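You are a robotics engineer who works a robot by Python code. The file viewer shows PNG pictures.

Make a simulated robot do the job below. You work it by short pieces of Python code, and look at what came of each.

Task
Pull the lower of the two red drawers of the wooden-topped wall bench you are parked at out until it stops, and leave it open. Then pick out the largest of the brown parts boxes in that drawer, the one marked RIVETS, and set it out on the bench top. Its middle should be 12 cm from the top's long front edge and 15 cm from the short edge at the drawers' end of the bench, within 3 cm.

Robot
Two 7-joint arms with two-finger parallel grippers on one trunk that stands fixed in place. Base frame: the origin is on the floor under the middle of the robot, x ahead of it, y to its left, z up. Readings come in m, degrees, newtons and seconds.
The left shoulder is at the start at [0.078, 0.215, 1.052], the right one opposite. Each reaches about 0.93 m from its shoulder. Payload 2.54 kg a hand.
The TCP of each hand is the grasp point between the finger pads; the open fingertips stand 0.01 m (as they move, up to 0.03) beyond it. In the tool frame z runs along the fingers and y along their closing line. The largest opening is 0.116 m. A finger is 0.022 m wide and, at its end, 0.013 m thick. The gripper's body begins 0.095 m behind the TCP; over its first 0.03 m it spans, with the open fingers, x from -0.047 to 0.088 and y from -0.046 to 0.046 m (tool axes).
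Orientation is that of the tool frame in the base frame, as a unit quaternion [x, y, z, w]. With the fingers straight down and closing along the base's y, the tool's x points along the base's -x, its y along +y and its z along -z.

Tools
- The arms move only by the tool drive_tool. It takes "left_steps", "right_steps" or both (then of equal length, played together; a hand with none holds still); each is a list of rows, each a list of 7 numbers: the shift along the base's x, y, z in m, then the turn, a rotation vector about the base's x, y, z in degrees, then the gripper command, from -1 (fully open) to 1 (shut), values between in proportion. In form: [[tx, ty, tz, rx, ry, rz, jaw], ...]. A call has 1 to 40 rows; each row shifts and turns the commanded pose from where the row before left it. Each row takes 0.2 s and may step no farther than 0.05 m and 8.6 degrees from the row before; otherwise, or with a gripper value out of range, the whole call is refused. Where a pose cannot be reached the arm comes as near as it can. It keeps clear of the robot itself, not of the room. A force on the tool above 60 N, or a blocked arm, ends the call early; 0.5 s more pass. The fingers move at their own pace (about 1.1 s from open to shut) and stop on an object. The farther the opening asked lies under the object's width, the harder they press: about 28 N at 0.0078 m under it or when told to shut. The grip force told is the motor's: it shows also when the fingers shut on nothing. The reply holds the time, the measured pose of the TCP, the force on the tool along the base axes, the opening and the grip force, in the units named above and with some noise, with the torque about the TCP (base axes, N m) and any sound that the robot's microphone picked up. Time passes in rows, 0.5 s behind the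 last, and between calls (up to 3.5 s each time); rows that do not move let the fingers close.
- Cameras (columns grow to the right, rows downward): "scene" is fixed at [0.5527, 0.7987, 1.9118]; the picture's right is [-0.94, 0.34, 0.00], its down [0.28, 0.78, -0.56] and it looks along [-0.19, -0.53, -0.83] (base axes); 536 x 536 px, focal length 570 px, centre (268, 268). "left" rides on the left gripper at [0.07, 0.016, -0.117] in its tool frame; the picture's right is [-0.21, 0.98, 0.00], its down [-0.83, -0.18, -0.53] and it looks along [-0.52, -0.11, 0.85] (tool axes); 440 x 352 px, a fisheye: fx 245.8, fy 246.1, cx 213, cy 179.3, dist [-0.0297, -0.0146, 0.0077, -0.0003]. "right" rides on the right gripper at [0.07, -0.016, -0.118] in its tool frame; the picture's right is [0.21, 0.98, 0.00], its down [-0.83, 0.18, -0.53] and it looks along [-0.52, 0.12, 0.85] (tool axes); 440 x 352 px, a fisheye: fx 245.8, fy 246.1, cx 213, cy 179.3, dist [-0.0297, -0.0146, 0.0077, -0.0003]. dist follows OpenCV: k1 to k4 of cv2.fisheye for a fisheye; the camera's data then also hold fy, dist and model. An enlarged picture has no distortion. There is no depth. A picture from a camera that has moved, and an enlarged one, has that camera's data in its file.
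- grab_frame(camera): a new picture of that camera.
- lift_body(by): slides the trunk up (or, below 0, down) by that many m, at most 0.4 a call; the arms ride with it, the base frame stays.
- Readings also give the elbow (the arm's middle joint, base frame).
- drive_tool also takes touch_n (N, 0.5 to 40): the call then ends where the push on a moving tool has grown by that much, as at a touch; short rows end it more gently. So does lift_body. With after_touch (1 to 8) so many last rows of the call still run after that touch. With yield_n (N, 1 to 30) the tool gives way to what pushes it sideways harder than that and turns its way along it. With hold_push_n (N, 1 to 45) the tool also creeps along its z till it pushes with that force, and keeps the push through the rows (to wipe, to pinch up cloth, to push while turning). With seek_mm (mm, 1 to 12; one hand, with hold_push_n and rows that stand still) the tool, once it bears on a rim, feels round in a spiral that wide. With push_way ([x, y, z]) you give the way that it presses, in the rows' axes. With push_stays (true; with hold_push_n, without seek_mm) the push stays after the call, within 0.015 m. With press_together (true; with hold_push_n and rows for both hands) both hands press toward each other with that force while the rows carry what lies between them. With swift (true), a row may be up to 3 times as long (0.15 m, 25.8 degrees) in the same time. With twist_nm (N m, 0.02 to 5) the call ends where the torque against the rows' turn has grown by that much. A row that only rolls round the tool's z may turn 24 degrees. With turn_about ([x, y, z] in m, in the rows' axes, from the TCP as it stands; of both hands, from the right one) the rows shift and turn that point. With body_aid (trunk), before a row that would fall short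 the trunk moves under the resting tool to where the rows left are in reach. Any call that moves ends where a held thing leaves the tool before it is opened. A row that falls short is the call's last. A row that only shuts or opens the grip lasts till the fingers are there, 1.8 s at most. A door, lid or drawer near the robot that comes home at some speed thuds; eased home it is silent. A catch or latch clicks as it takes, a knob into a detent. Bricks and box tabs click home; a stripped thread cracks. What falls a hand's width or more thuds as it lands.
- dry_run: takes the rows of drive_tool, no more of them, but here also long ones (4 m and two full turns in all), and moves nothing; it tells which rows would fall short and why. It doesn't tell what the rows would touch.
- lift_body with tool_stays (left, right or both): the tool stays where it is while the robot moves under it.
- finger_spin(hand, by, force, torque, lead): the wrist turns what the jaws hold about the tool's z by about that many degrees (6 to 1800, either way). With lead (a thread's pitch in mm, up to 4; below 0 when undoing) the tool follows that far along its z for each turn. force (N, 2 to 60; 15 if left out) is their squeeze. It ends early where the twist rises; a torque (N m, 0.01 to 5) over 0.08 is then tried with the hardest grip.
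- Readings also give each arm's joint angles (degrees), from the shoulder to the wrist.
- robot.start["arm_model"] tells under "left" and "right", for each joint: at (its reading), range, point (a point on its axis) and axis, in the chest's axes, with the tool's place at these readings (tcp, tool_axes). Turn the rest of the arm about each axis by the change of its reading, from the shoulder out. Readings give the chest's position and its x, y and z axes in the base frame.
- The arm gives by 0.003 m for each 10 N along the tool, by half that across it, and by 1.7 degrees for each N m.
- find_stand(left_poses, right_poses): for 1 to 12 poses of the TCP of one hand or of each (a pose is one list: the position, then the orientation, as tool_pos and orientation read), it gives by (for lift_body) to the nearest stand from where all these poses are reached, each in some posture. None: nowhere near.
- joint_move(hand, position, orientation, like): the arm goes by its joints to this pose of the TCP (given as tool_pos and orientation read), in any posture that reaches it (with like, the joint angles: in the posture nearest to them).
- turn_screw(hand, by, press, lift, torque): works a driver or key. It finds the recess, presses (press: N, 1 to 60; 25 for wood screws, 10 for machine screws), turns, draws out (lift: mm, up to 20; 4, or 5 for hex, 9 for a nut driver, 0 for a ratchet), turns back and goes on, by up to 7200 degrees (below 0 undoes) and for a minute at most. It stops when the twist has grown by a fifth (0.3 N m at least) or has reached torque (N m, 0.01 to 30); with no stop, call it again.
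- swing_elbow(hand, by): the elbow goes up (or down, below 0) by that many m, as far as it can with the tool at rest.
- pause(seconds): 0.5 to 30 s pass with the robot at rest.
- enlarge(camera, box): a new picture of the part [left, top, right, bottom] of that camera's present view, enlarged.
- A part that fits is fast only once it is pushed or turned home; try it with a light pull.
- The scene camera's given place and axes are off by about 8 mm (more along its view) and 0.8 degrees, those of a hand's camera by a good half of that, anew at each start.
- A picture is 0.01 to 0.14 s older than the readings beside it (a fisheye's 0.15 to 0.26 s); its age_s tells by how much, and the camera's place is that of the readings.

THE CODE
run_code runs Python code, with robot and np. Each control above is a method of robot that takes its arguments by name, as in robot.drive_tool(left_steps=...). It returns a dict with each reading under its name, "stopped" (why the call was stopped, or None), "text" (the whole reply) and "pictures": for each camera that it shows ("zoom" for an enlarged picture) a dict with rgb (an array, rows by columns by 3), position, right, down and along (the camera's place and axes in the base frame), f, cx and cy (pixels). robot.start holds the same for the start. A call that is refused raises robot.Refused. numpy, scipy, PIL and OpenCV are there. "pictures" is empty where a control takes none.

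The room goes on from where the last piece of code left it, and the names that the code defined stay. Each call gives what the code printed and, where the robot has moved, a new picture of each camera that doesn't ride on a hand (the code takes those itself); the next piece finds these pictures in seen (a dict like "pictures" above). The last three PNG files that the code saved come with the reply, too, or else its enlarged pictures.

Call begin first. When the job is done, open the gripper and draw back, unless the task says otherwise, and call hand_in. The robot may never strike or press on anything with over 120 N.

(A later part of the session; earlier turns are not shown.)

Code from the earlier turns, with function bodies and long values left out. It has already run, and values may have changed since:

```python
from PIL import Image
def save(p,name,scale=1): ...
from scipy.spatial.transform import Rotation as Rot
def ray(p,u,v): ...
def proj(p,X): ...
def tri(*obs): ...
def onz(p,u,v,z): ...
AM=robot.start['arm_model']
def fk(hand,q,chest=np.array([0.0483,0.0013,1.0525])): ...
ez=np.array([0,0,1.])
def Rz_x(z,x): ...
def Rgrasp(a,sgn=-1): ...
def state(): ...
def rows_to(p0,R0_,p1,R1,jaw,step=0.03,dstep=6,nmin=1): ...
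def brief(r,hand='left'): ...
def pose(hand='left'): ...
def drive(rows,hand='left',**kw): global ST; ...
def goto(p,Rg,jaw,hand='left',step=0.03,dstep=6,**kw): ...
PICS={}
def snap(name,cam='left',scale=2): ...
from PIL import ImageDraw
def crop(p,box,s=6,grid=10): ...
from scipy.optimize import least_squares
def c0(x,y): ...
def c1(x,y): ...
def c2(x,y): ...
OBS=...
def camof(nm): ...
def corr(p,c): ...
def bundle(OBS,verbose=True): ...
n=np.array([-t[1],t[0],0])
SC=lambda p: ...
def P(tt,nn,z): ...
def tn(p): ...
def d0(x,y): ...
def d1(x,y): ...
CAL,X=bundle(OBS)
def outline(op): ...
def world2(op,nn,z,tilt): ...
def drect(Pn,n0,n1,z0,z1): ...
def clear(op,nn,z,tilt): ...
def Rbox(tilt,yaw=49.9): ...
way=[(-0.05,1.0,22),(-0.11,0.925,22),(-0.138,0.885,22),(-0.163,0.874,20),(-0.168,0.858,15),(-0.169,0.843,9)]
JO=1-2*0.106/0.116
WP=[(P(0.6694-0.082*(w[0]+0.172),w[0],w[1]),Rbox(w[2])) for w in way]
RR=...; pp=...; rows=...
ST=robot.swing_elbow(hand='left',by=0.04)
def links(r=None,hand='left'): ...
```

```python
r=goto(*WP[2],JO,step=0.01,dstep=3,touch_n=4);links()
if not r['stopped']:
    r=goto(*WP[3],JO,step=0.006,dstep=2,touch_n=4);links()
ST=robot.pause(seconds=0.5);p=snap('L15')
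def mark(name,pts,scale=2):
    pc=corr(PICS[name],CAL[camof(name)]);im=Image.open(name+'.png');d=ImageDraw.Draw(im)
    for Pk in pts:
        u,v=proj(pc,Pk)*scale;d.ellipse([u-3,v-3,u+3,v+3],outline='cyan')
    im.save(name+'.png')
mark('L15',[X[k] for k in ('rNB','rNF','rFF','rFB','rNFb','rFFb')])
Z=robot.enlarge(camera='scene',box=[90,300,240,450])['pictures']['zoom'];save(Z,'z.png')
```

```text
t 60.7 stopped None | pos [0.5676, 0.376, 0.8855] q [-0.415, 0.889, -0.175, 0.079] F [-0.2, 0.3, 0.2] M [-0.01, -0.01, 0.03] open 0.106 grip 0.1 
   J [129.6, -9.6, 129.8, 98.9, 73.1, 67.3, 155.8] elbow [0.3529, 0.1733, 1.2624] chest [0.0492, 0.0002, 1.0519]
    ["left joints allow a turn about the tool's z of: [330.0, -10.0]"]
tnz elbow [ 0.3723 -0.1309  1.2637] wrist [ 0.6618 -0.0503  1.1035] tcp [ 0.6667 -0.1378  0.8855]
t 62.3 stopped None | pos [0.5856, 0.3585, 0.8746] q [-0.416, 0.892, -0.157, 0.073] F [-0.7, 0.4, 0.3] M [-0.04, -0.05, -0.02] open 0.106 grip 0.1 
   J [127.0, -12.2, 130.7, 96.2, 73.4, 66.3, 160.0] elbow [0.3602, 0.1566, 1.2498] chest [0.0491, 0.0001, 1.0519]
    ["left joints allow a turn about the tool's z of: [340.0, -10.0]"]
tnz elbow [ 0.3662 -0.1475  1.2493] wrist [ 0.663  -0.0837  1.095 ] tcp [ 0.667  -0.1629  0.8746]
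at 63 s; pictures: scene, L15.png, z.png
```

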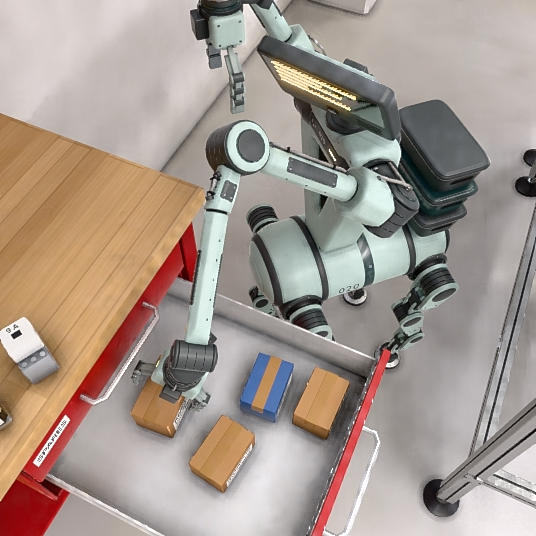

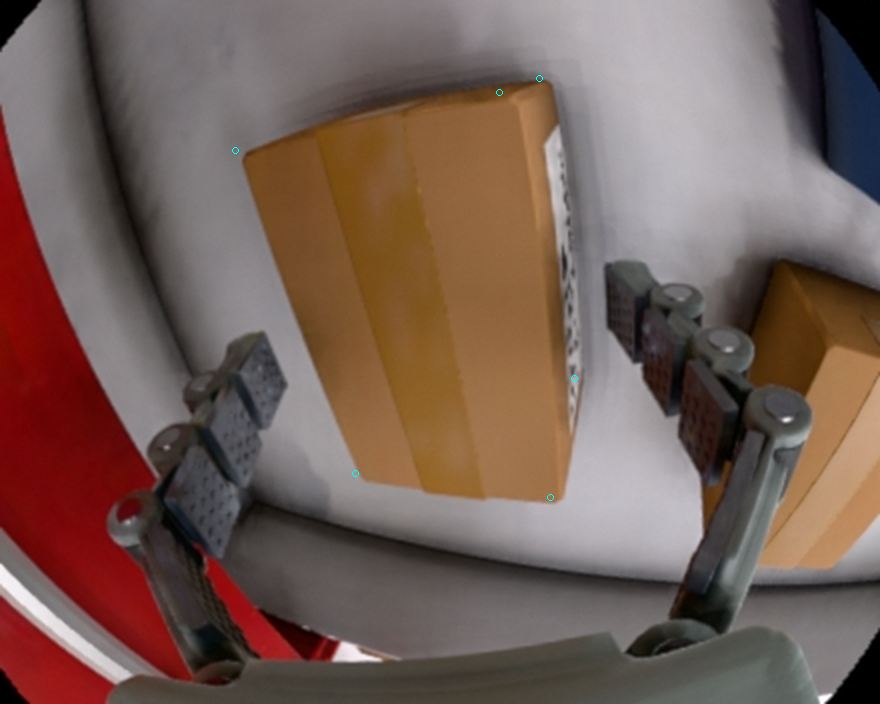

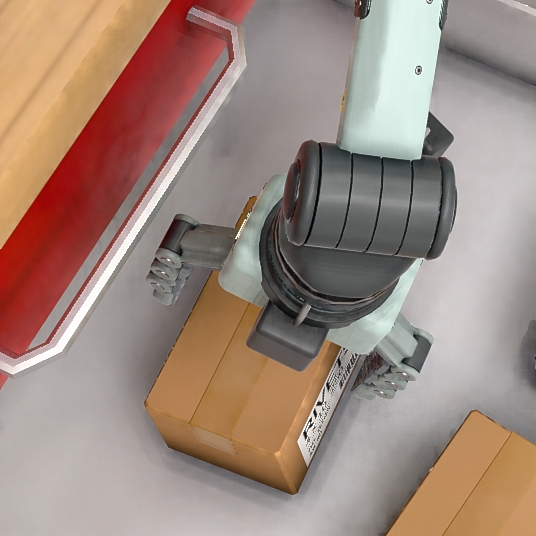

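```python
G1=(P(0.669,-0.165,0.858),Rbox(15));G2=(P(0.669,-0.165,0.843),Rbox(8))
print(clear(0.106,-0.165,0.843,8))
rows=rows_to(*pose(),*G1,JO,0.005,1.5)+rows_to(*G1,*G2,JO,0.004,1.2)
dr=robot.dry_run(left_steps=rows);print(dr['text'])
if 'every row' in dr['text']:
    drive(rows,touch_n=4);links()
    ST=robot.pause(seconds=0.5);p=snap('L16')
    Z=robot.enlarge(camera='scene',box=[90,300,240,450])['pictures']['zoom'];save(Z,'z.png')
```

```text
[14.977  26.5674 38.341   2.4327 31.5773 19.1984]
every row is in reach
t 65.3 stopped None | pos [0.5881, 0.3601, 0.8429] q [-0.418, 0.906, -0.063, 0.03] F [-0.3, 0.2, -0.2] M [-0.02, -0.02, -0.01] open 0.106 grip 0.0 
   J [119.9, -16.9, 127.9, 90.7, 67.3, 66.1, 169.0] elbow [0.3766, 0.127, 1.2111] chest [0.0491, 0.0002, 1.0519]
    ["left joints allow a turn about the tool's z of: [350.0, 0.0]"]
tnz elbow [ 0.3586 -0.1787  1.2105] wrist [ 0.6679 -0.1322  1.0758] tcp [ 0.6699 -0.1636  0.8429]
at 66 s; pictures: scene, L16.png, z.png
```

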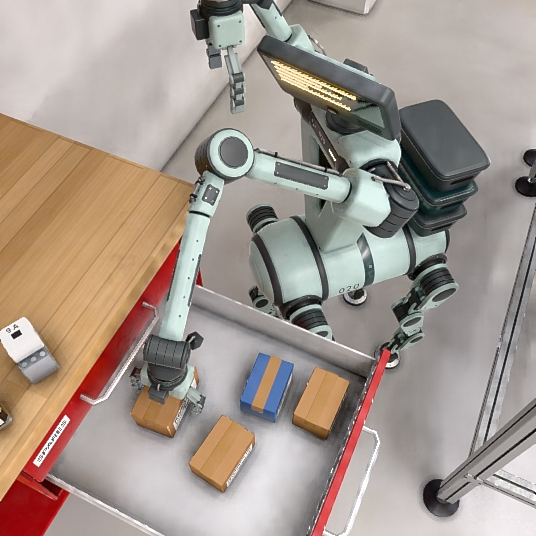

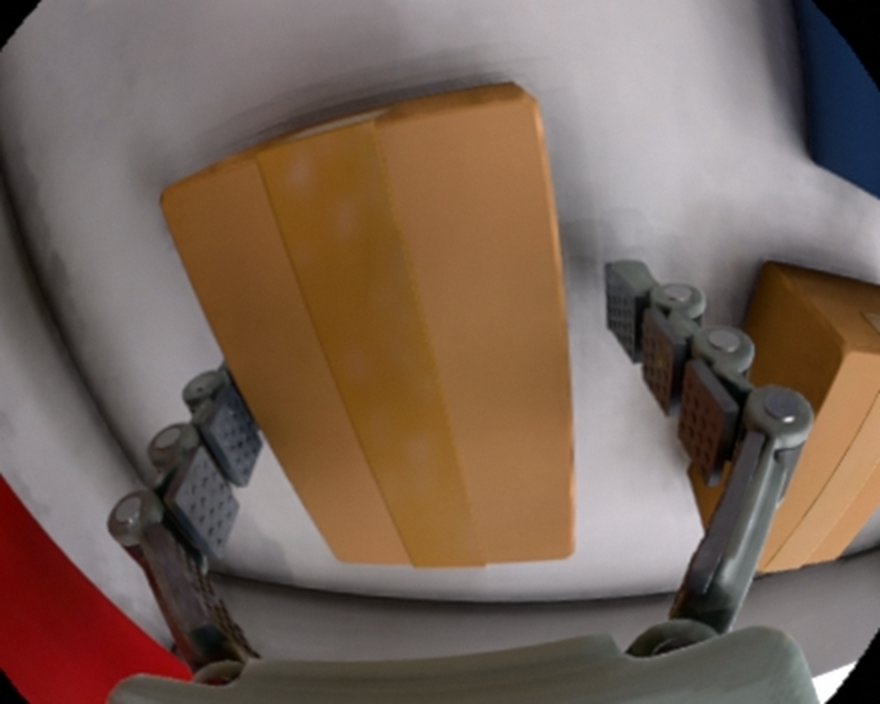

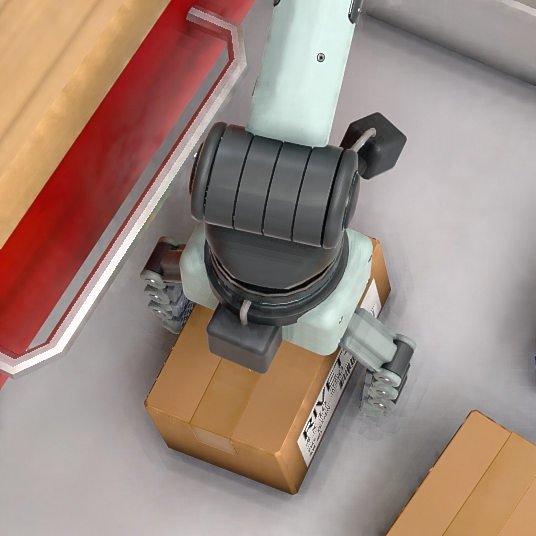

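```python
jaw=lambda op:1-2*op/0.116
drive([[0,0,0,0,0,0,jaw(o)] for o in (0.1,0.095,0.09,0.086,0.082,0.078,0.074,0.070,0.066,0.066,0.066)])
p=snap('L17')
Z=robot.enlarge(camera='scene',box=[90,300,240,450])['pictures']['zoom'];save(Z,'z.png')
```

```text
t 69.8 stopped None | pos [0.5881, 0.3604, 0.8432] q [-0.418, 0.906, -0.06, 0.029] F [0.8, 0.9, 1.2] M [0.01, 0.21, 0.01] open 0.0855 grip 26.6 
   J [119.7, -17.1, 127.7, 90.4, 67.0, 66.3, 169.5] elbow [0.378, 0.1242, 1.2086] chest [0.0492, 0.0001, 1.0519]
    ["left joints allow a turn about the tool's z of: [350.0, 0.0]"]
at 70 s; pictures: scene, L17.png, z.png
```

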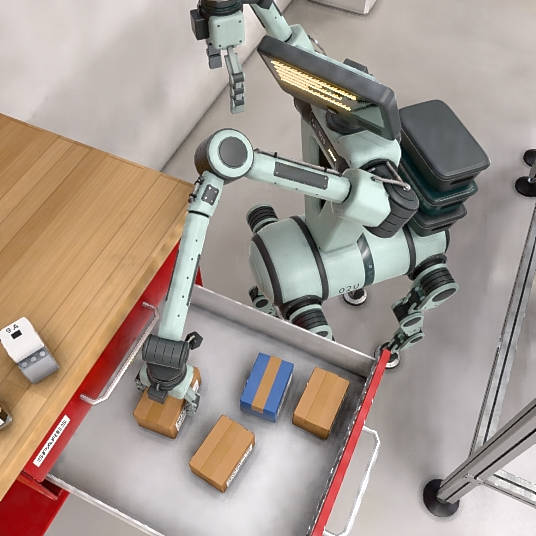

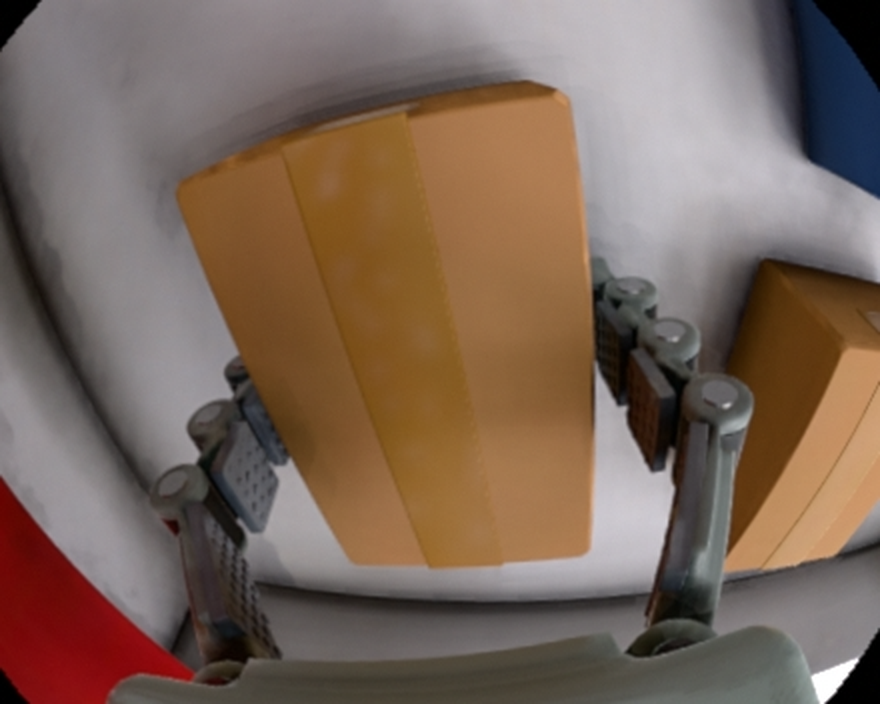

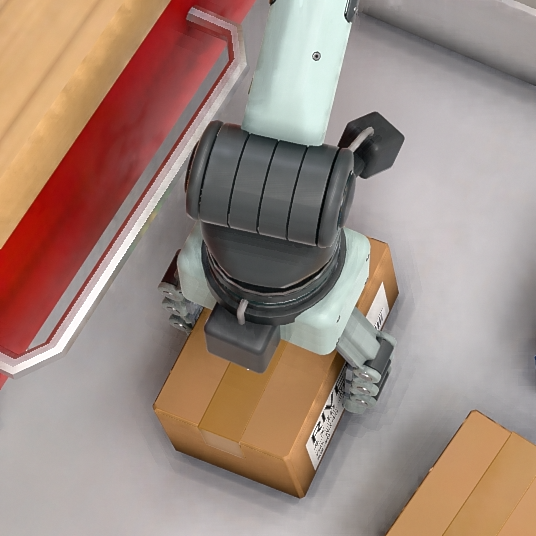

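```python
JG=jaw(0.066)
rows=[list(0.0025*ez+0.001*n)+[0,0,0,JG]]*4+[list(0.001*ez+0.004*n)+[0,0,0,JG]]*5
print(robot.dry_run(left_steps=rows)['text'])
drive(rows,touch_n=15);links()
ST=robot.pause(seconds=0.8);brief(ST)
p=snap('L18')
Z=robot.enlarge(camera='scene',box=[110,310,260,460])['pictures']['zoom'];save(Z,'z.png')
```

```text
every row is in reach
t 72.0 stopped None | pos [0.5729, 0.3766, 0.8576] q [-0.418, 0.906, -0.062, 0.029] F [0.2, 1.1, -4.1] M [0.0, 0.04, 0.0] open 0.0814 grip 25.8 
   J [122.3, -15.7, 127.2, 92.9, 65.4, 66.5, 166.8] elbow [0.3712, 0.1348, 1.2274] chest [0.0495, 0.0003, 1.0516]
    ["left joints allow a turn about the tool's z of: [350.0, -10.0]"]
tnz elbow [ 0.3602 -0.1699  1.2238] wrist [ 0.6678 -0.1101  1.0903] tcp [ 0.6709 -0.1411  0.8576]
t 72.8 stopped None | pos [0.5734, 0.3764, 0.8576] q [-0.417, 0.906, -0.06, 0.029] F [-0.2, 0.6, -4.6] M [0.01, -0.01, 0.01] open 0.0814 grip 26.7 
   J [122.3, -15.7, 127.2, 92.7, 65.3, 66.6, 166.9] elbow [0.3712, 0.1348, 1.2274] chest [0.0495, 0.0003, 1.0516]
at 73 s; pictures: scene, L18.png, z.png
```

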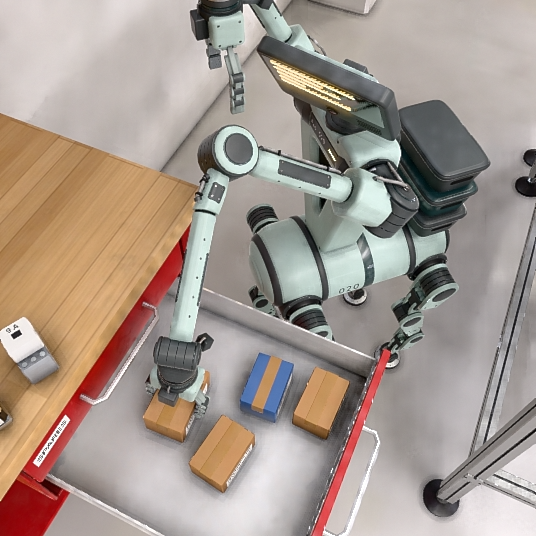

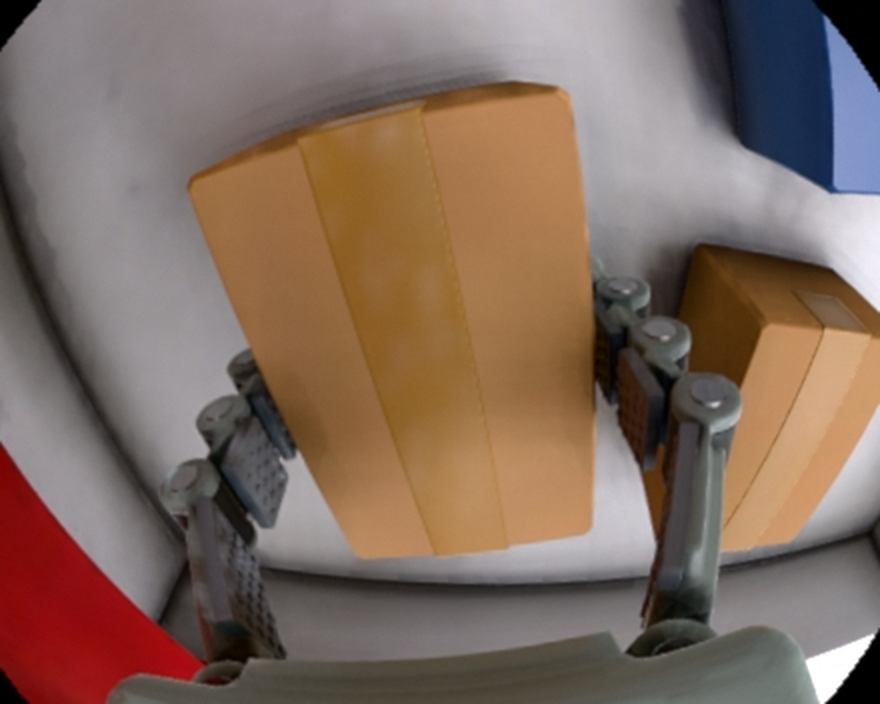

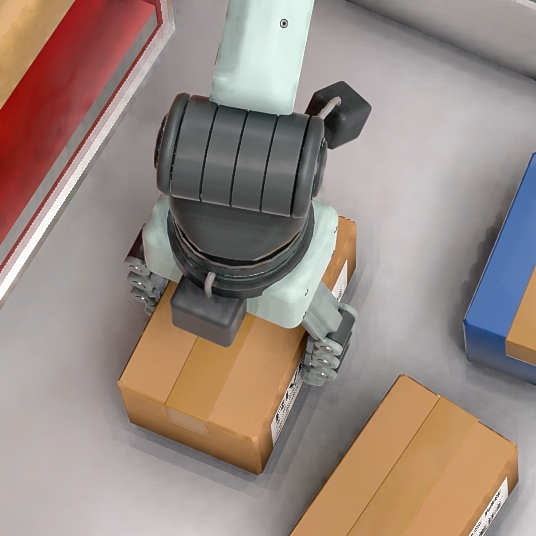

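```python
A1=(P(0.668,-0.122,0.915),Rbox(8));A2=(P(0.655,-0.105,1.02),Rbox(8,45.2))
rows=rows_to(*pose(),*A1,JG,0.008,2)+rows_to(*A1,*A2,JG,0.012,2)
dr=robot.dry_run(left_steps=rows);print(dr['text'])
if 'every row' in dr['text']:
    drive(rows,touch_n=6);links()
    ST=robot.pause(seconds=0.5);p=snap('L19')
TG=P(0.504,-0.3545,1.142)
for yaw in (45.2,20,0,-20,-44.8):
    A3=(P(0.62,-0.11,1.19),Rbox(0,(45.2+yaw)/2));A4=(TG+0.048*ez,Rbox(0,yaw))
    rows=rows_to(*pose(),*A3,JG,0.03,6)+rows_to(*A3,*A4,JG,0.03,6)+rows_to(*A4,TG,A4[1],JG,0.03,6)
    print(yaw,len(rows),robot.dry_run(left_steps=rows)['text'])
```

```text
every row is in reach
t 80.3 stopped None | pos [0.5347, 0.3923, 1.0208] q [-0.383, 0.921, -0.068, 0.028] F [0.2, 0.4, -4.0] M [-0.06, 0.0, 0.02] open 0.0814 grip 26.3 
   J [139.3, -14.2, 122.9, 89.4, 49.7, 80.8, 168.1] elbow [0.309, 0.1424, 1.3031] chest [0.049, -0.0001, 1.0501]
    ["left joints allow a turn about the tool's z of: [350.0, 0.0]"]
tnz elbow [ 0.3223 -0.1184  1.3034] wrist [ 0.6557 -0.0699  1.2534] tcp [ 0.6551 -0.103   1.0208]
45.2 18 left hand would fall short: row 2, 3, 4, 5, 6, 7, 8, 9, 10, 11, 12, 13, 14, 15, 16 (row 2: the arm would meet the other arm; short by 0.006 m and 0.0 degrees; another posture of the arm reaches the last pose; with body_aid the robot looks for a place from which the rows are in reach)
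20 18 left hand would fall short: row 9, 10, 11, 12, 13, 14, 15, 16 (row 9: the arm would meet the other arm; short by 0.01 m and 0.0 degrees; another posture of the arm reaches the last pose; with body_aid the robot looks for a place from which the rows are in reach)
0 18 left hand would fall short: row 14, 15, 16, 17, 18 (row 14: the arm would meet the other arm; short by 0.009 m and 1.0 degrees; another posture of the arm reaches the last pose; with body_aid the robot looks for a place from which the rows are in reach)
-20 18 left hand would fall short: row 14, 15, 16, 17, 18 (row 14: the arm would meet the other arm; short by 0.009 m and 1.0 degrees; another posture of the arm reaches the last pose; with body_aid the robot looks for a place from which the rows are in reach)
-44.8 20 left hand would fall short: row 16, 17, 18, 19, 20 (row 16: the arm would meet the other arm; short by 0.01 m and 2.0 degrees; another posture of the arm reaches the last pose; with body_aid the robot looks for a place from which the rows are in reach)
at 81 s; pictures: scene, L19.png
```

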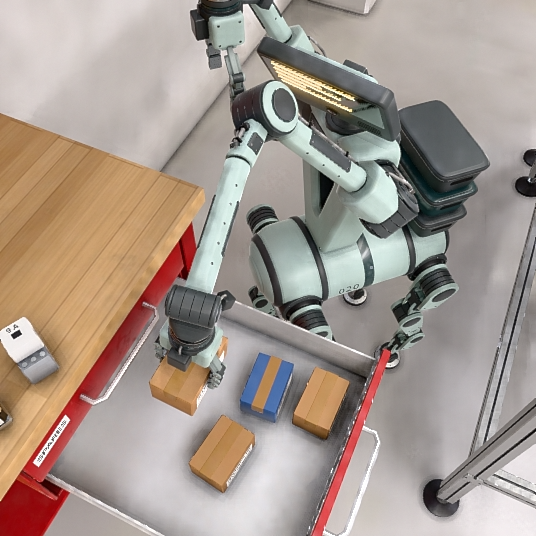

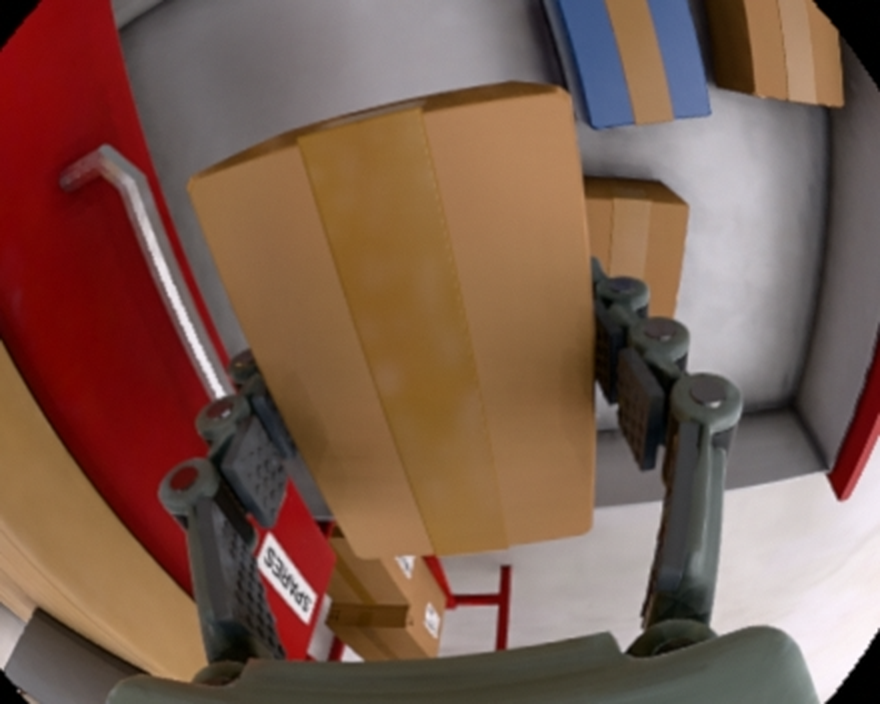

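```python
pr,Rr=pose('right');print(pr)
for tgt,yaw in (((0.33,-0.27,1.27),0),((0.33,-0.27,1.27),-15),((0.36,-0.25,1.27),0),((0.38,-0.25,1.28),10)):
    rows=rows_to(pr,Rr,np.array(tgt),Rot.from_euler('z',yaw,degrees=True)*Rr,-1,0.02,4)
    print(tgt,yaw,robot.dry_run(right_steps=rows)['text'])
```

```text
[0.3345 0.0057 1.2601]
(0.33, -0.27, 1.27) 0 right hand would fall short: row 10, 11, 12, 13, 14 (row 10: joint 1, 6 at its end (1 is at the shoulder); short by 0.018 m and 0.0 degrees; another posture of the arm reaches the last pose; with body_aid the robot looks for a place from which the rows are in reach)
(0.33, -0.27, 1.27) -15 right hand would fall short: row 10, 11, 12, 13, 14 (row 10: joint 1, 6 at its end (1 is at the shoulder); short by 0.018 m and 1.0 degrees; another posture of the arm reaches the last pose; with body_aid the robot looks for a place from which the rows are in reach)
(0.36, -0.25, 1.27) 0 right hand would fall short: row 11, 12, 13 (row 11: joint 1, 6 at its end (1 is at the shoulder); short by 0.021 m and 0.0 degrees; another posture of the arm reaches the last pose; with body_aid the robot looks for a place from which the rows are in reach)
(0.38, -0.25, 1.28) 10 right hand would fall short: row 11, 12, 13, 14 (row 11: joint 1, 6 at its end (1 is at the shoulder); short by 0.006 m and 0.0 degrees; no clear posture reaches the last pose from here; it does with the tool turned by [15.0, 3.0, 0.0] degrees about the base axes; with body_aid the robot looks for a place from which the rows are in reach)
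at 81 s; pictures: scene
```

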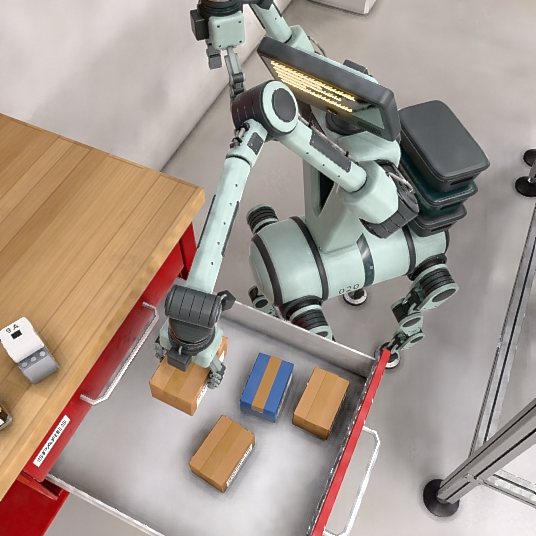

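```python
ok=None
for tgt,rv in (((0.36,-0.21,1.27),(30,-10,0)),((0.34,-0.18,1.25),(30,-10,0)),((0.34,-0.18,1.25),(30,0,-10))):
    rows=rows_to(pr,Rr,np.array(tgt),Rot.from_rotvec(rv,degrees=True)*Rr,-1,0.02,4)
    tx=robot.dry_run(right_steps=rows)['text'];print(tgt,rv,tx)
    if 'every row' in tx: ok=rows;break
if ok:
    drive(ok,'right');brief(ST,'left')
    ST=robot.pause(seconds=0.5);snap('R1','right')
```

```text
(0.36, -0.21, 1.27) (30, -10, 0) every row is in reach
t 83.5 stopped None | pos [0.3592, -0.2093, 1.2708] q [-0.002, 0.962, 0.258, 0.085] F [-0.8, 0.0, 0.3] M [-0.01, 0.02, 0.02] open 0.116 grip 0.0 
   J [148.0, 59.5, -87.5, 94.6, -36.6, 105.0, -120.1] elbow [0.1815, -0.5092, 1.216] chest [0.05, 0.0003, 1.0503]
    ["right joints allow a turn about the tool's z of: [300.0, -60.0]"]
t 83.5 stopped None | pos [0.5345, 0.3925, 1.0205] q [-0.383, 0.921, -0.068, 0.028] F [-0.3, 0.1, -4.2] M [-0.03, 0.01, -0.02] open 0.081 grip 25.7 
   J [139.2, -14.3, 123.0, 89.5, 49.8, 80.6, 168.0] elbow [0.3106, 0.1473, 1.3006] chest [0.05, 0.0003, 1.0503]
    ["right joints allow a turn about the tool's z of: [300.0, -60.0]"]
at 84 s; pictures: scene, R1.png
```

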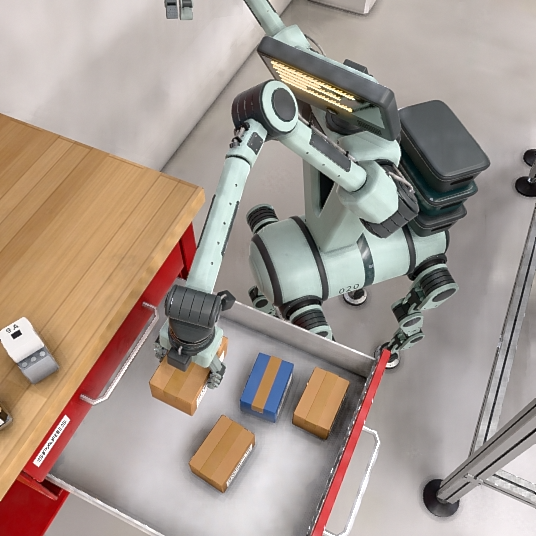

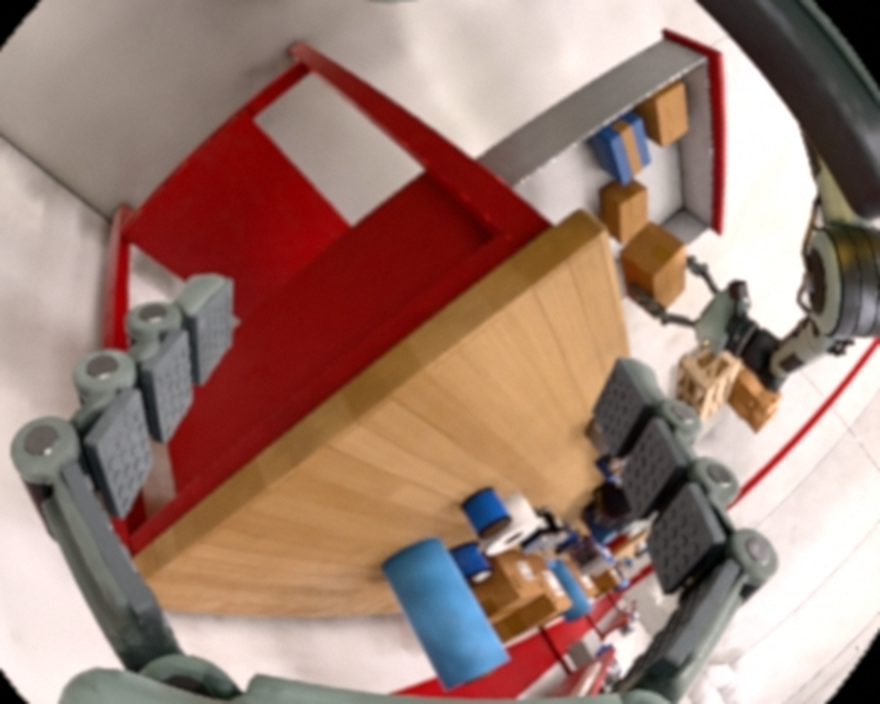

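```python
Sg=robot.grab_frame(camera='scene')['pictures']['scene'];PICS['S2']=Sg
Zc=robot.enlarge(camera='scene',box=[0,100,220,320])['pictures']['zoom'];save(Zc,'z.png',1.5);PICS['Zc']=Zc
crop(PICS['R1'],(240,85,330,190),8).save('a.png')
crop(PICS['R0'],(200,135,320,270),6).save('b.png')
for yaw in (45.2,20,0,-20,-44.8):
    A3=(P(0.62,-0.11,1.19),Rbox(0,(45.2+yaw)/2));A4=(TG+0.048*ez,Rbox(0,yaw))
    rows=rows_to(*pose(),*A3,JG,0.03,6)+rows_to(*A3,*A4,JG,0.03,6)+rows_to(*A4,TG,A4[1],JG,0.03,6)
    print(yaw,len(rows),robot.dry_run(left_steps=rows)['text'])
```

```text
45.2 18 left hand would fall short: row 8, 9, 10, 11, 12, 13, 14, 15, 16, 17, 18 (row 8: joint 2, 6, 7 at its end (1 is at the shoulder); short by 0.02 m and 0.0 degrees; another posture of the arm reaches the last pose; with body_aid the robot looks for a place from which the rows are in reach)
20 18 left hand would fall short: row 10, 11, 12, 13, 14, 15, 16, 17 (row 10: joint 2, 7 at its end (1 is at the shoulder); short by 0.006 m and 0.0 degrees; another posture of the arm reaches the last pose; with body_aid the robot looks for a place from which the rows are in reach)
0 18 left hand would fall short: row 16, 18 (row 16: joint 2, 7 at its end (1 is at the shoulder); short by 0.019 m and 1.0 degrees; another posture of the arm reaches the last pose; with body_aid the robot looks for a place from which the rows are in reach)
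-20 18 left hand would fall short: row 17, 18 (row 17: joint 2, 3 at its end (1 is at the shoulder); short by 0.007 m and 0.0 degrees; another posture of the arm reaches the last pose; with body_aid the robot looks for a place from which the rows are in reach)
-44.8 20 left hand would fall short: row 19, 20 (row 19: joint 2, 3 at its end (1 is at the shoulder); short by 0.005 m and 0.0 degrees; another posture of the arm reaches the last pose; with body_aid the robot looks for a place from which the rows are in reach)
at 84 s; pictures: scene, z.png, a.png, b.png
```

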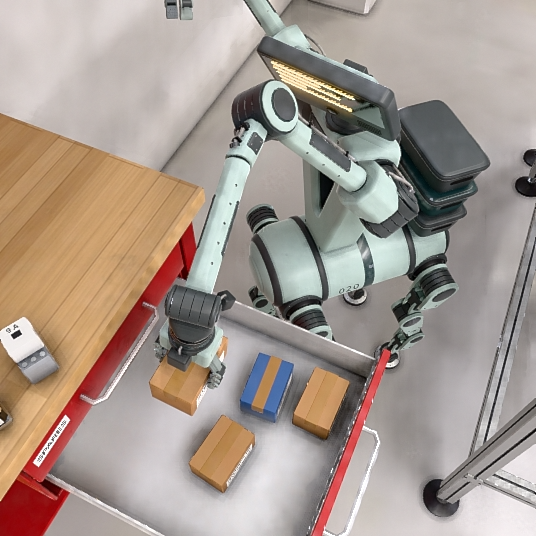

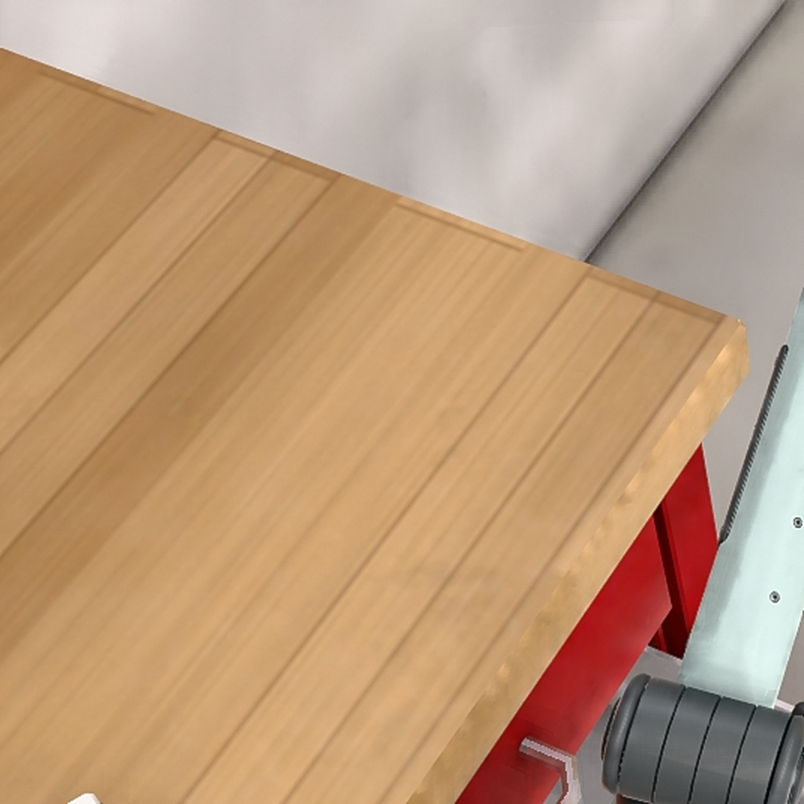

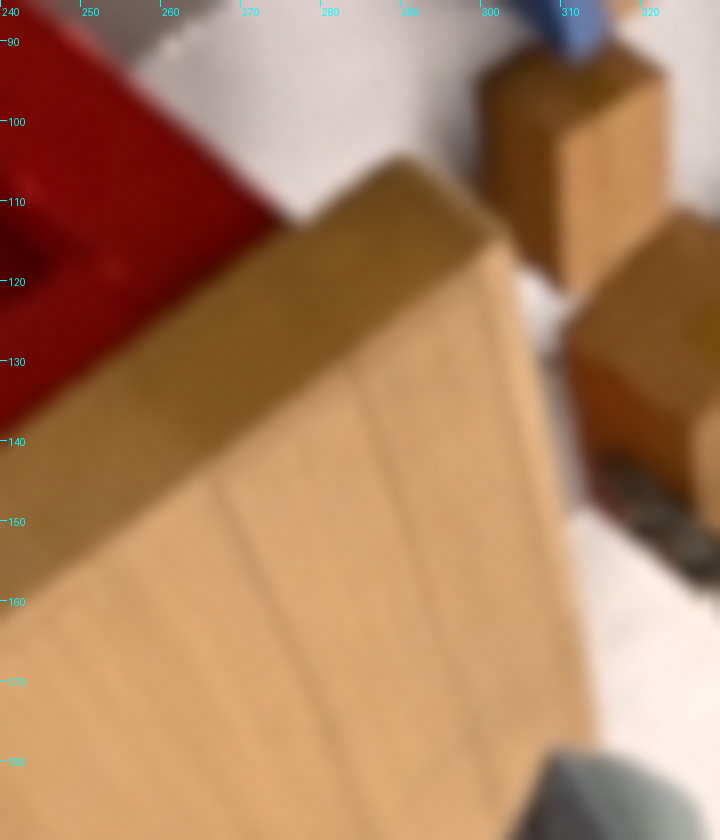

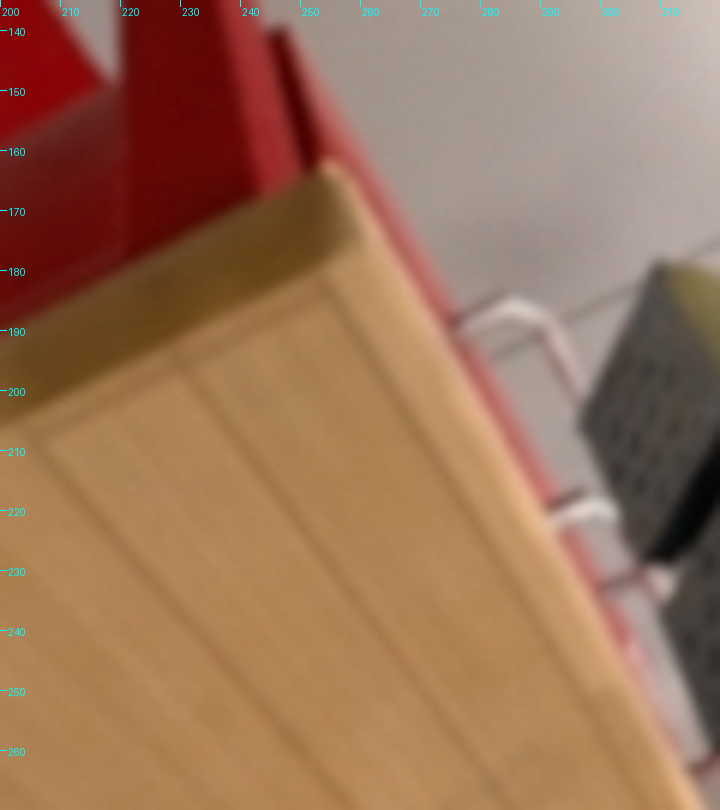

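```python
OBS['corner']=[('L0',34,201),('Za',294,192),('R0',260,176),('R1',303,115)]
OBS['cornerB']=[('L0',42.5,188.5),('Za',301,244),('R0',255.5,161.5),('R1',290.5,104)]
CAL,X=bundle(OBS,False)
for k in ('corner','cornerB','rNB','rFF','rFFb'):print(k,X[k],tn(X[k]),[round(float(np.linalg.norm(proj(corr(PICS[o[0]],CAL[camof(o[0])]),X[k])-np.array(o[1:3]))),1) for o in OBS[k]])
zt_=X['corner'][2]
print('short edge',[tn(onz(SC(Zc),u/1.5,v/1.5,zt_)) for u,v in ((0,48),(340,174),(585,263),(738,319))])
print('front edge',[tn(onz(SC(Zc),u/1.5,v/1.5,zt_)) for u,v in ((742,326),(600,525),(405,800))])
rng=np.array(AM['left']['range'])
def ik_family(p,Rg,chest=np.array([0.049,0,1.0505]),N=150,seed=0):
    rs=np.random.RandomState(seed);out=[]
    for i in range(N):
        q0=rng[:,0]+rs.rand(7)*(rng[:,1]-rng[:,0])
        def f(q):
            a,b,_=fk('left',q,chest);return np.r_[(a-p)*100,(Rot.from_matrix(b)*Rg.inv()).as_rotvec()*20]
        s=least_squares(f,q0,bounds=(rng[:,0],rng[:,1]),max_nfev=40)
        if s.cost<1e-3:out.append((s.x,fk('left',s.x,chest)[2][3]))
    return out
for yaw in (45,0,-45):
    fam=ik_family(TG,Rbox(0,yaw),N=30);print('yaw',yaw)
    for q,e in sorted(fam,key=lambda a:a[1][1])[::2]:print(q.round(0),e.round(3))
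```

```text
corner [0.4143 0.0865 1.1024] [ 0.3534 -0.233   1.1024] [0.7, 2.6, 0.3, 0.4]
cornerB [0.4129 0.0857 1.0647] [ 0.3517 -0.2326  1.0647] [0.4, 0.8, 0.5, 0.7]
rNB [0.5809 0.2787 0.8698] [ 0.6071 -0.2158  0.8698] [0.2, 0.2, 2.1]
rFF [0.6051 0.4278 0.871 ] [ 0.7299 -0.1279  0.871 ] [0.3, 0.2, 4.1]
rFFb [0.6046 0.428  0.8021] [ 0.7297 -0.1274  0.8021] [0.4, 0.3, 1.0]
short edge [array([ 0.3497, -0.7191,  1.1024]), array([ 0.3513, -0.4848,  1.1024]), array([ 0.3513, -0.3292,  1.1024]), array([ 0.3516, -0.2367,  1.1024])]
front edge [array([ 0.3549, -0.2325,  1.1024]), array([ 0.4972, -0.2341,  1.1024]), array([ 0.6653, -0.2355,  1.1024])]
yaw 45
[ 144.    5. -146.   55.  157.  -96.   69.] [0.296 0.237 1.325]
[ 126.   17. -100.   55.  119. -110.   85.] [0.355 0.299 1.25 ]
[122.  17. -91.  55. -68. 114. -93.] [0.366 0.301 1.232]
[122.  17. -91.  55. -69. 114. -93.] [0.367 0.301 1.231]
yaw 0
[ 139.   12. -129.   55.  142. -100.   31.] [0.317 0.27  1.302]
[ 125.   17.  -97.   55.  -64.  112. -139.] [0.359 0.3   1.244]
[ 122.   17.  -91.   55.  -69.  114. -138.] [0.367 0.301 1.231]
[ 122.   17.  -91.   55.  112. -114.   42.] [0.367 0.301 1.232]
yaw -45
[ 132.   15. -113.   55.  -51.  105.  172.] [0.338 0.29  1.274]
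[ 123.   17.  -93.   55.  113. -113.   -3.] [0.364 0.301 1.236]
at 84 s; pictures: none, as the robot has not moved
```

```python
CT,CN,ZT=0.352,-0.2335,1.1015
TG=P(CT+0.15,CN-0.12,ZT+0.042);print(TG)
def best_ik(p,Rg,cz,q0):
    chest=np.array([0.049,0,cz])
    def f(q):
        a,b,_=fk('left',q,chest);m=np.minimum(q-rng[:,0],rng[:,1]-q)
        return np.r_[(a-p)*3000,(Rot.from_matrix(b)*Rg.inv()).as_rotvec()*600,np.exp(-m/6)]
    s=least_squares(f,q0,max_nfev=200);q=s.x;m=np.minimum(q-rng[:,0],rng[:,1]-q)
    return q,m.min(),fk('left',q,chest)[2][3]
q0=np.array([140,-20,140,55,25,100,150.])
for cz in (1.05,1.02,0.99,0.96):
    for yaw in (0,-20,-45):
        for dz in (0,0.05):
            q,m,e=best_ik(TG+dz*ez,Rbox(0,yaw),cz,q0);print(cz,yaw,dz,q.round(0),'margin %.1f'%m,e.round(3))
```

```text
[0.6046 0.1071 1.1435]
1.05 0 0 [145. -27. 147.  56.  39. 101. 171.] margin -3.5 [0.275 0.069 1.301]
1.05 0 0.05 [142. -24. 138.  43.  44. 111. 173.] margin -1.3 [0.292 0.083 1.295]
1.05 -20 0 [145. -26. 147.  56.  39. 100. 151.] margin -3.3 [0.275 0.07  1.302]
1.05 -20 0.05 [143. -23. 143.  43.  40. 109. 155.] margin 0.1 [0.289 0.09  1.301]
1.05 -45 0 [145. -26. 147.  56.  39. 100. 126.] margin -3.3 [0.275 0.07  1.302]
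1.05 -45 0.05 [143. -23. 143.  43.  40. 109. 130.] margin 0.1 [0.289 0.09  1.301]
1.02 0 0 [144. -25. 143.  49.  41. 106. 172.] margin -2.1 [0.283 0.077 1.27 ]
1.02 0 0.05 [138. -22. 130.  32.  51. 118. 176.] margin -3.7 [0.31  0.101 1.258]
1.02 -20 0 [144. -24. 145.  49.  39. 106. 153.] margin -1.4 [0.282 0.081 1.272]
1.02 -20 0.05 [141. -19. 143.  32.  40. 116. 158.] margin -0.5 [0.304 0.112 1.268]
1.02 -45 0 [144. -24. 145.  49.  39. 106. 128.] margin -1.4 [0.282 0.08  1.272]
1.02 -45 0.05 [141. -19. 143.  32.  40. 116. 133.] margin -0.5 [0.304 0.112 1.268]
0.99 0 0 [140. -24. 135.  40.  47. 113. 174.] margin -1.5 [0.298 0.087 1.232]
0.99 0 0.05 [134. -15. 123.  14.  60. 126. 184.] margin -11.6 [0.334 0.142 1.219]
0.99 -20 0 [142. -22. 143.  40.  41. 111. 156.] margin 1.1 [0.293 0.096 1.24 ]
0.99 -20 0.05 [134. -12. 148.  10.  38. 125. 168.] margin -10.0 [0.338 0.155 1.218]
0.99 -45 0 [142. -22. 143.  40.  41. 111. 131.] margin 1.1 [0.293 0.096 1.24 ]
0.99 -45 0.05 [134. -12. 148.  10.  37. 125. 143.] margin -10.0 [0.338 0.155 1.219]
0.96 0 0 [137. -20. 129.  27.  53. 120. 178.] margin -5.8 [0.317 0.112 1.196]
0.96 0 0.05 [134. -13. 118.   9.  67. 127. 186.] margin -14.1 [0.332 0.156 1.195]
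0.96 -20 0 [139. -17. 144.  27.  39. 118. 161.] margin -2.9 [0.311 0.123 1.206]
0.96 -20 0.05 [135. -10. 148.   7.  38. 126. 169.] margin -10.9 [0.334 0.162 1.194]
0.96 -45 0 [139. -17. 144.  27.  39. 118. 136.] margin -2.8 [0.311 0.123 1.206]
0.96 -45 0.05 [135. -10. 148.   7.  38. 126. 144.] margin -10.9 [0.334 0.162 1.194]
at 84 s; pictures: none, as the robot has not moved
```

```python
A3=(P(0.62,-0.11,1.195),Rbox(0,5));A4=(TG+0.06*ez,Rbox(0,-44.8))
rows1=rows_to(*pose(),*A3,JG,0.012,3)
print(len(rows1),robot.dry_run(left_steps=rows1)['text'])
rows=rows_to(*pose(),*A3,JG,0.02,5)+rows_to(*A3,*A4,JG,0.015,4)
tx=robot.dry_run(left_steps=rows)['text'];print(len(rows),tx)
if 'every row' in tx:
    drive(rows1);links()
    ST=robot.pause(seconds=0.5);snap('L20');snap('R2','right')
```

```text
15 every row is in reach
28 every row is in reach
t 87.3 stopped None | pos [0.5145, 0.3619, 1.1949] q [-0.048, 0.999, 0.0, 0.0] F [0.0, -0.7, -5.2] M [0.01, -0.02, -0.02] open 0.081 grip 25.8 
   J [149.8, -13.3, 124.9, 67.5, 32.5, 101.8, 143.7] elbow [0.2598, 0.1502, 1.3435] chest [0.0485, -0.0005, 1.0514]
    ["left joints allow a turn about the tool's z of: [320.0, -40.0]"]
tnz elbow [ 0.2907 -0.08    1.3433] wrist [ 0.6185 -0.1115  1.43  ] tcp [ 0.6193 -0.1101  1.1949]
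at 88 s; pictures: scene, L20.png, R2.png
```

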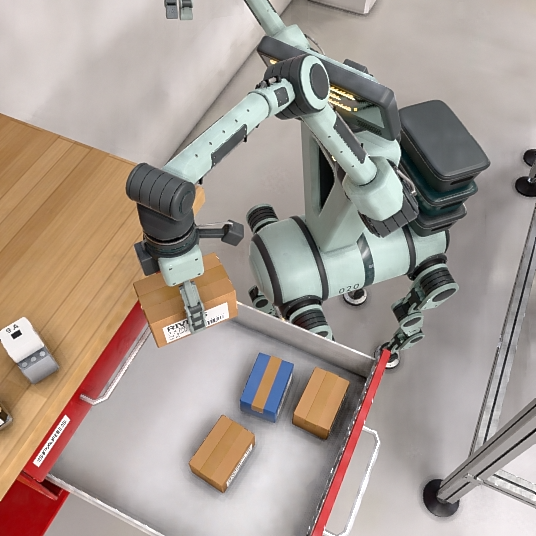

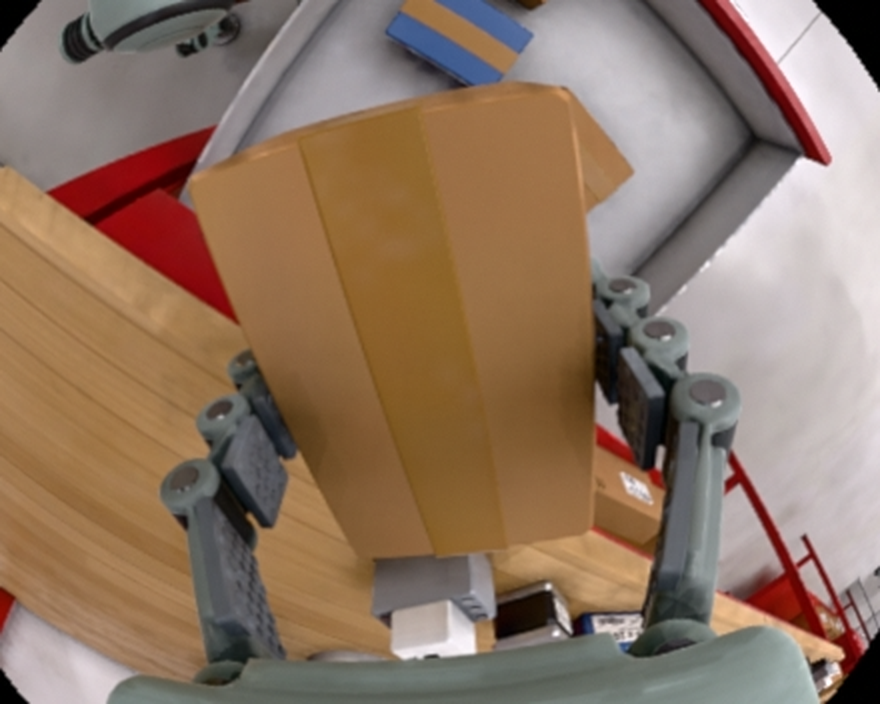

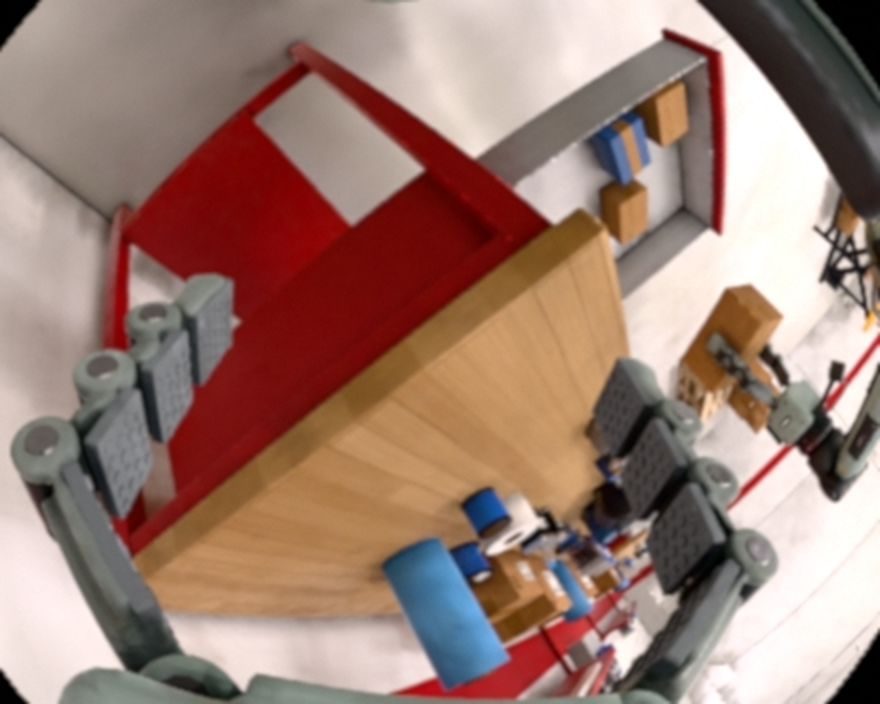

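```python
print('contactor',[tn(onz(SC(Sg),u,v,ZT)) for u,v in ((59,368),(34,383),(44,343))])
rows=rows_to(*pose(),*A4,JG,0.01,2.5)
tx=robot.dry_run(left_steps=rows)['text'];print(len(rows),tx)
if 'every row' in tx:
    drive(rows,touch_n=6);links()
    ST=robot.pause(seconds=0.8);brief(ST);snap('L21');snap('R3','right')
    Z=robot.enlarge(camera='scene',box=[20,90,240,310])['pictures']['zoom'];save(Z,'z.png',1.5);PICS['Zd']=Z
```

```text
contactor [array([ 0.7715, -0.2606,  1.1015]), array([ 0.8077, -0.2802,  1.1015]), array([ 0.7464, -0.3079,  1.1015])]
28 every row is in reach
t 99.3 stopped None | pos [0.6045, 0.1057, 1.2028] q [0.38, 0.925, 0.0, 0.001] F [0.0, 0.6, -5.0] M [0.04, -0.01, -0.01] open 0.081 grip 25.7 
   J [142.1, -22.1, 142.6, 39.9, 40.9, 111.3, 130.7] elbow [0.2942, 0.0943, 1.2988] chest [0.0488, 0.0009, 1.0501]
    ["left joints allow a turn about the tool's z of: [300.0, -40.0]"]
tnz elbow [ 0.2744 -0.1409  1.2999] wrist [ 0.5017 -0.3539  1.4375] tcp [ 0.501  -0.3545  1.2028]
t 100.1 stopped None | pos [0.6045, 0.1057, 1.2029] q [0.38, 0.925, 0.0, 0.001] F [0.4, -0.2, -3.5] M [-0.01, 0.01, 0.0] open 0.081 grip 25.1 
   J [142.1, -22.1, 142.6, 39.9, 40.9, 111.2, 130.7] elbow [0.2889, 0.0944, 1.3023] chest [0.0488, 0.0008, 1.0501]
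at 100 s; pictures: scene, L21.png, R3.png, z.png
```

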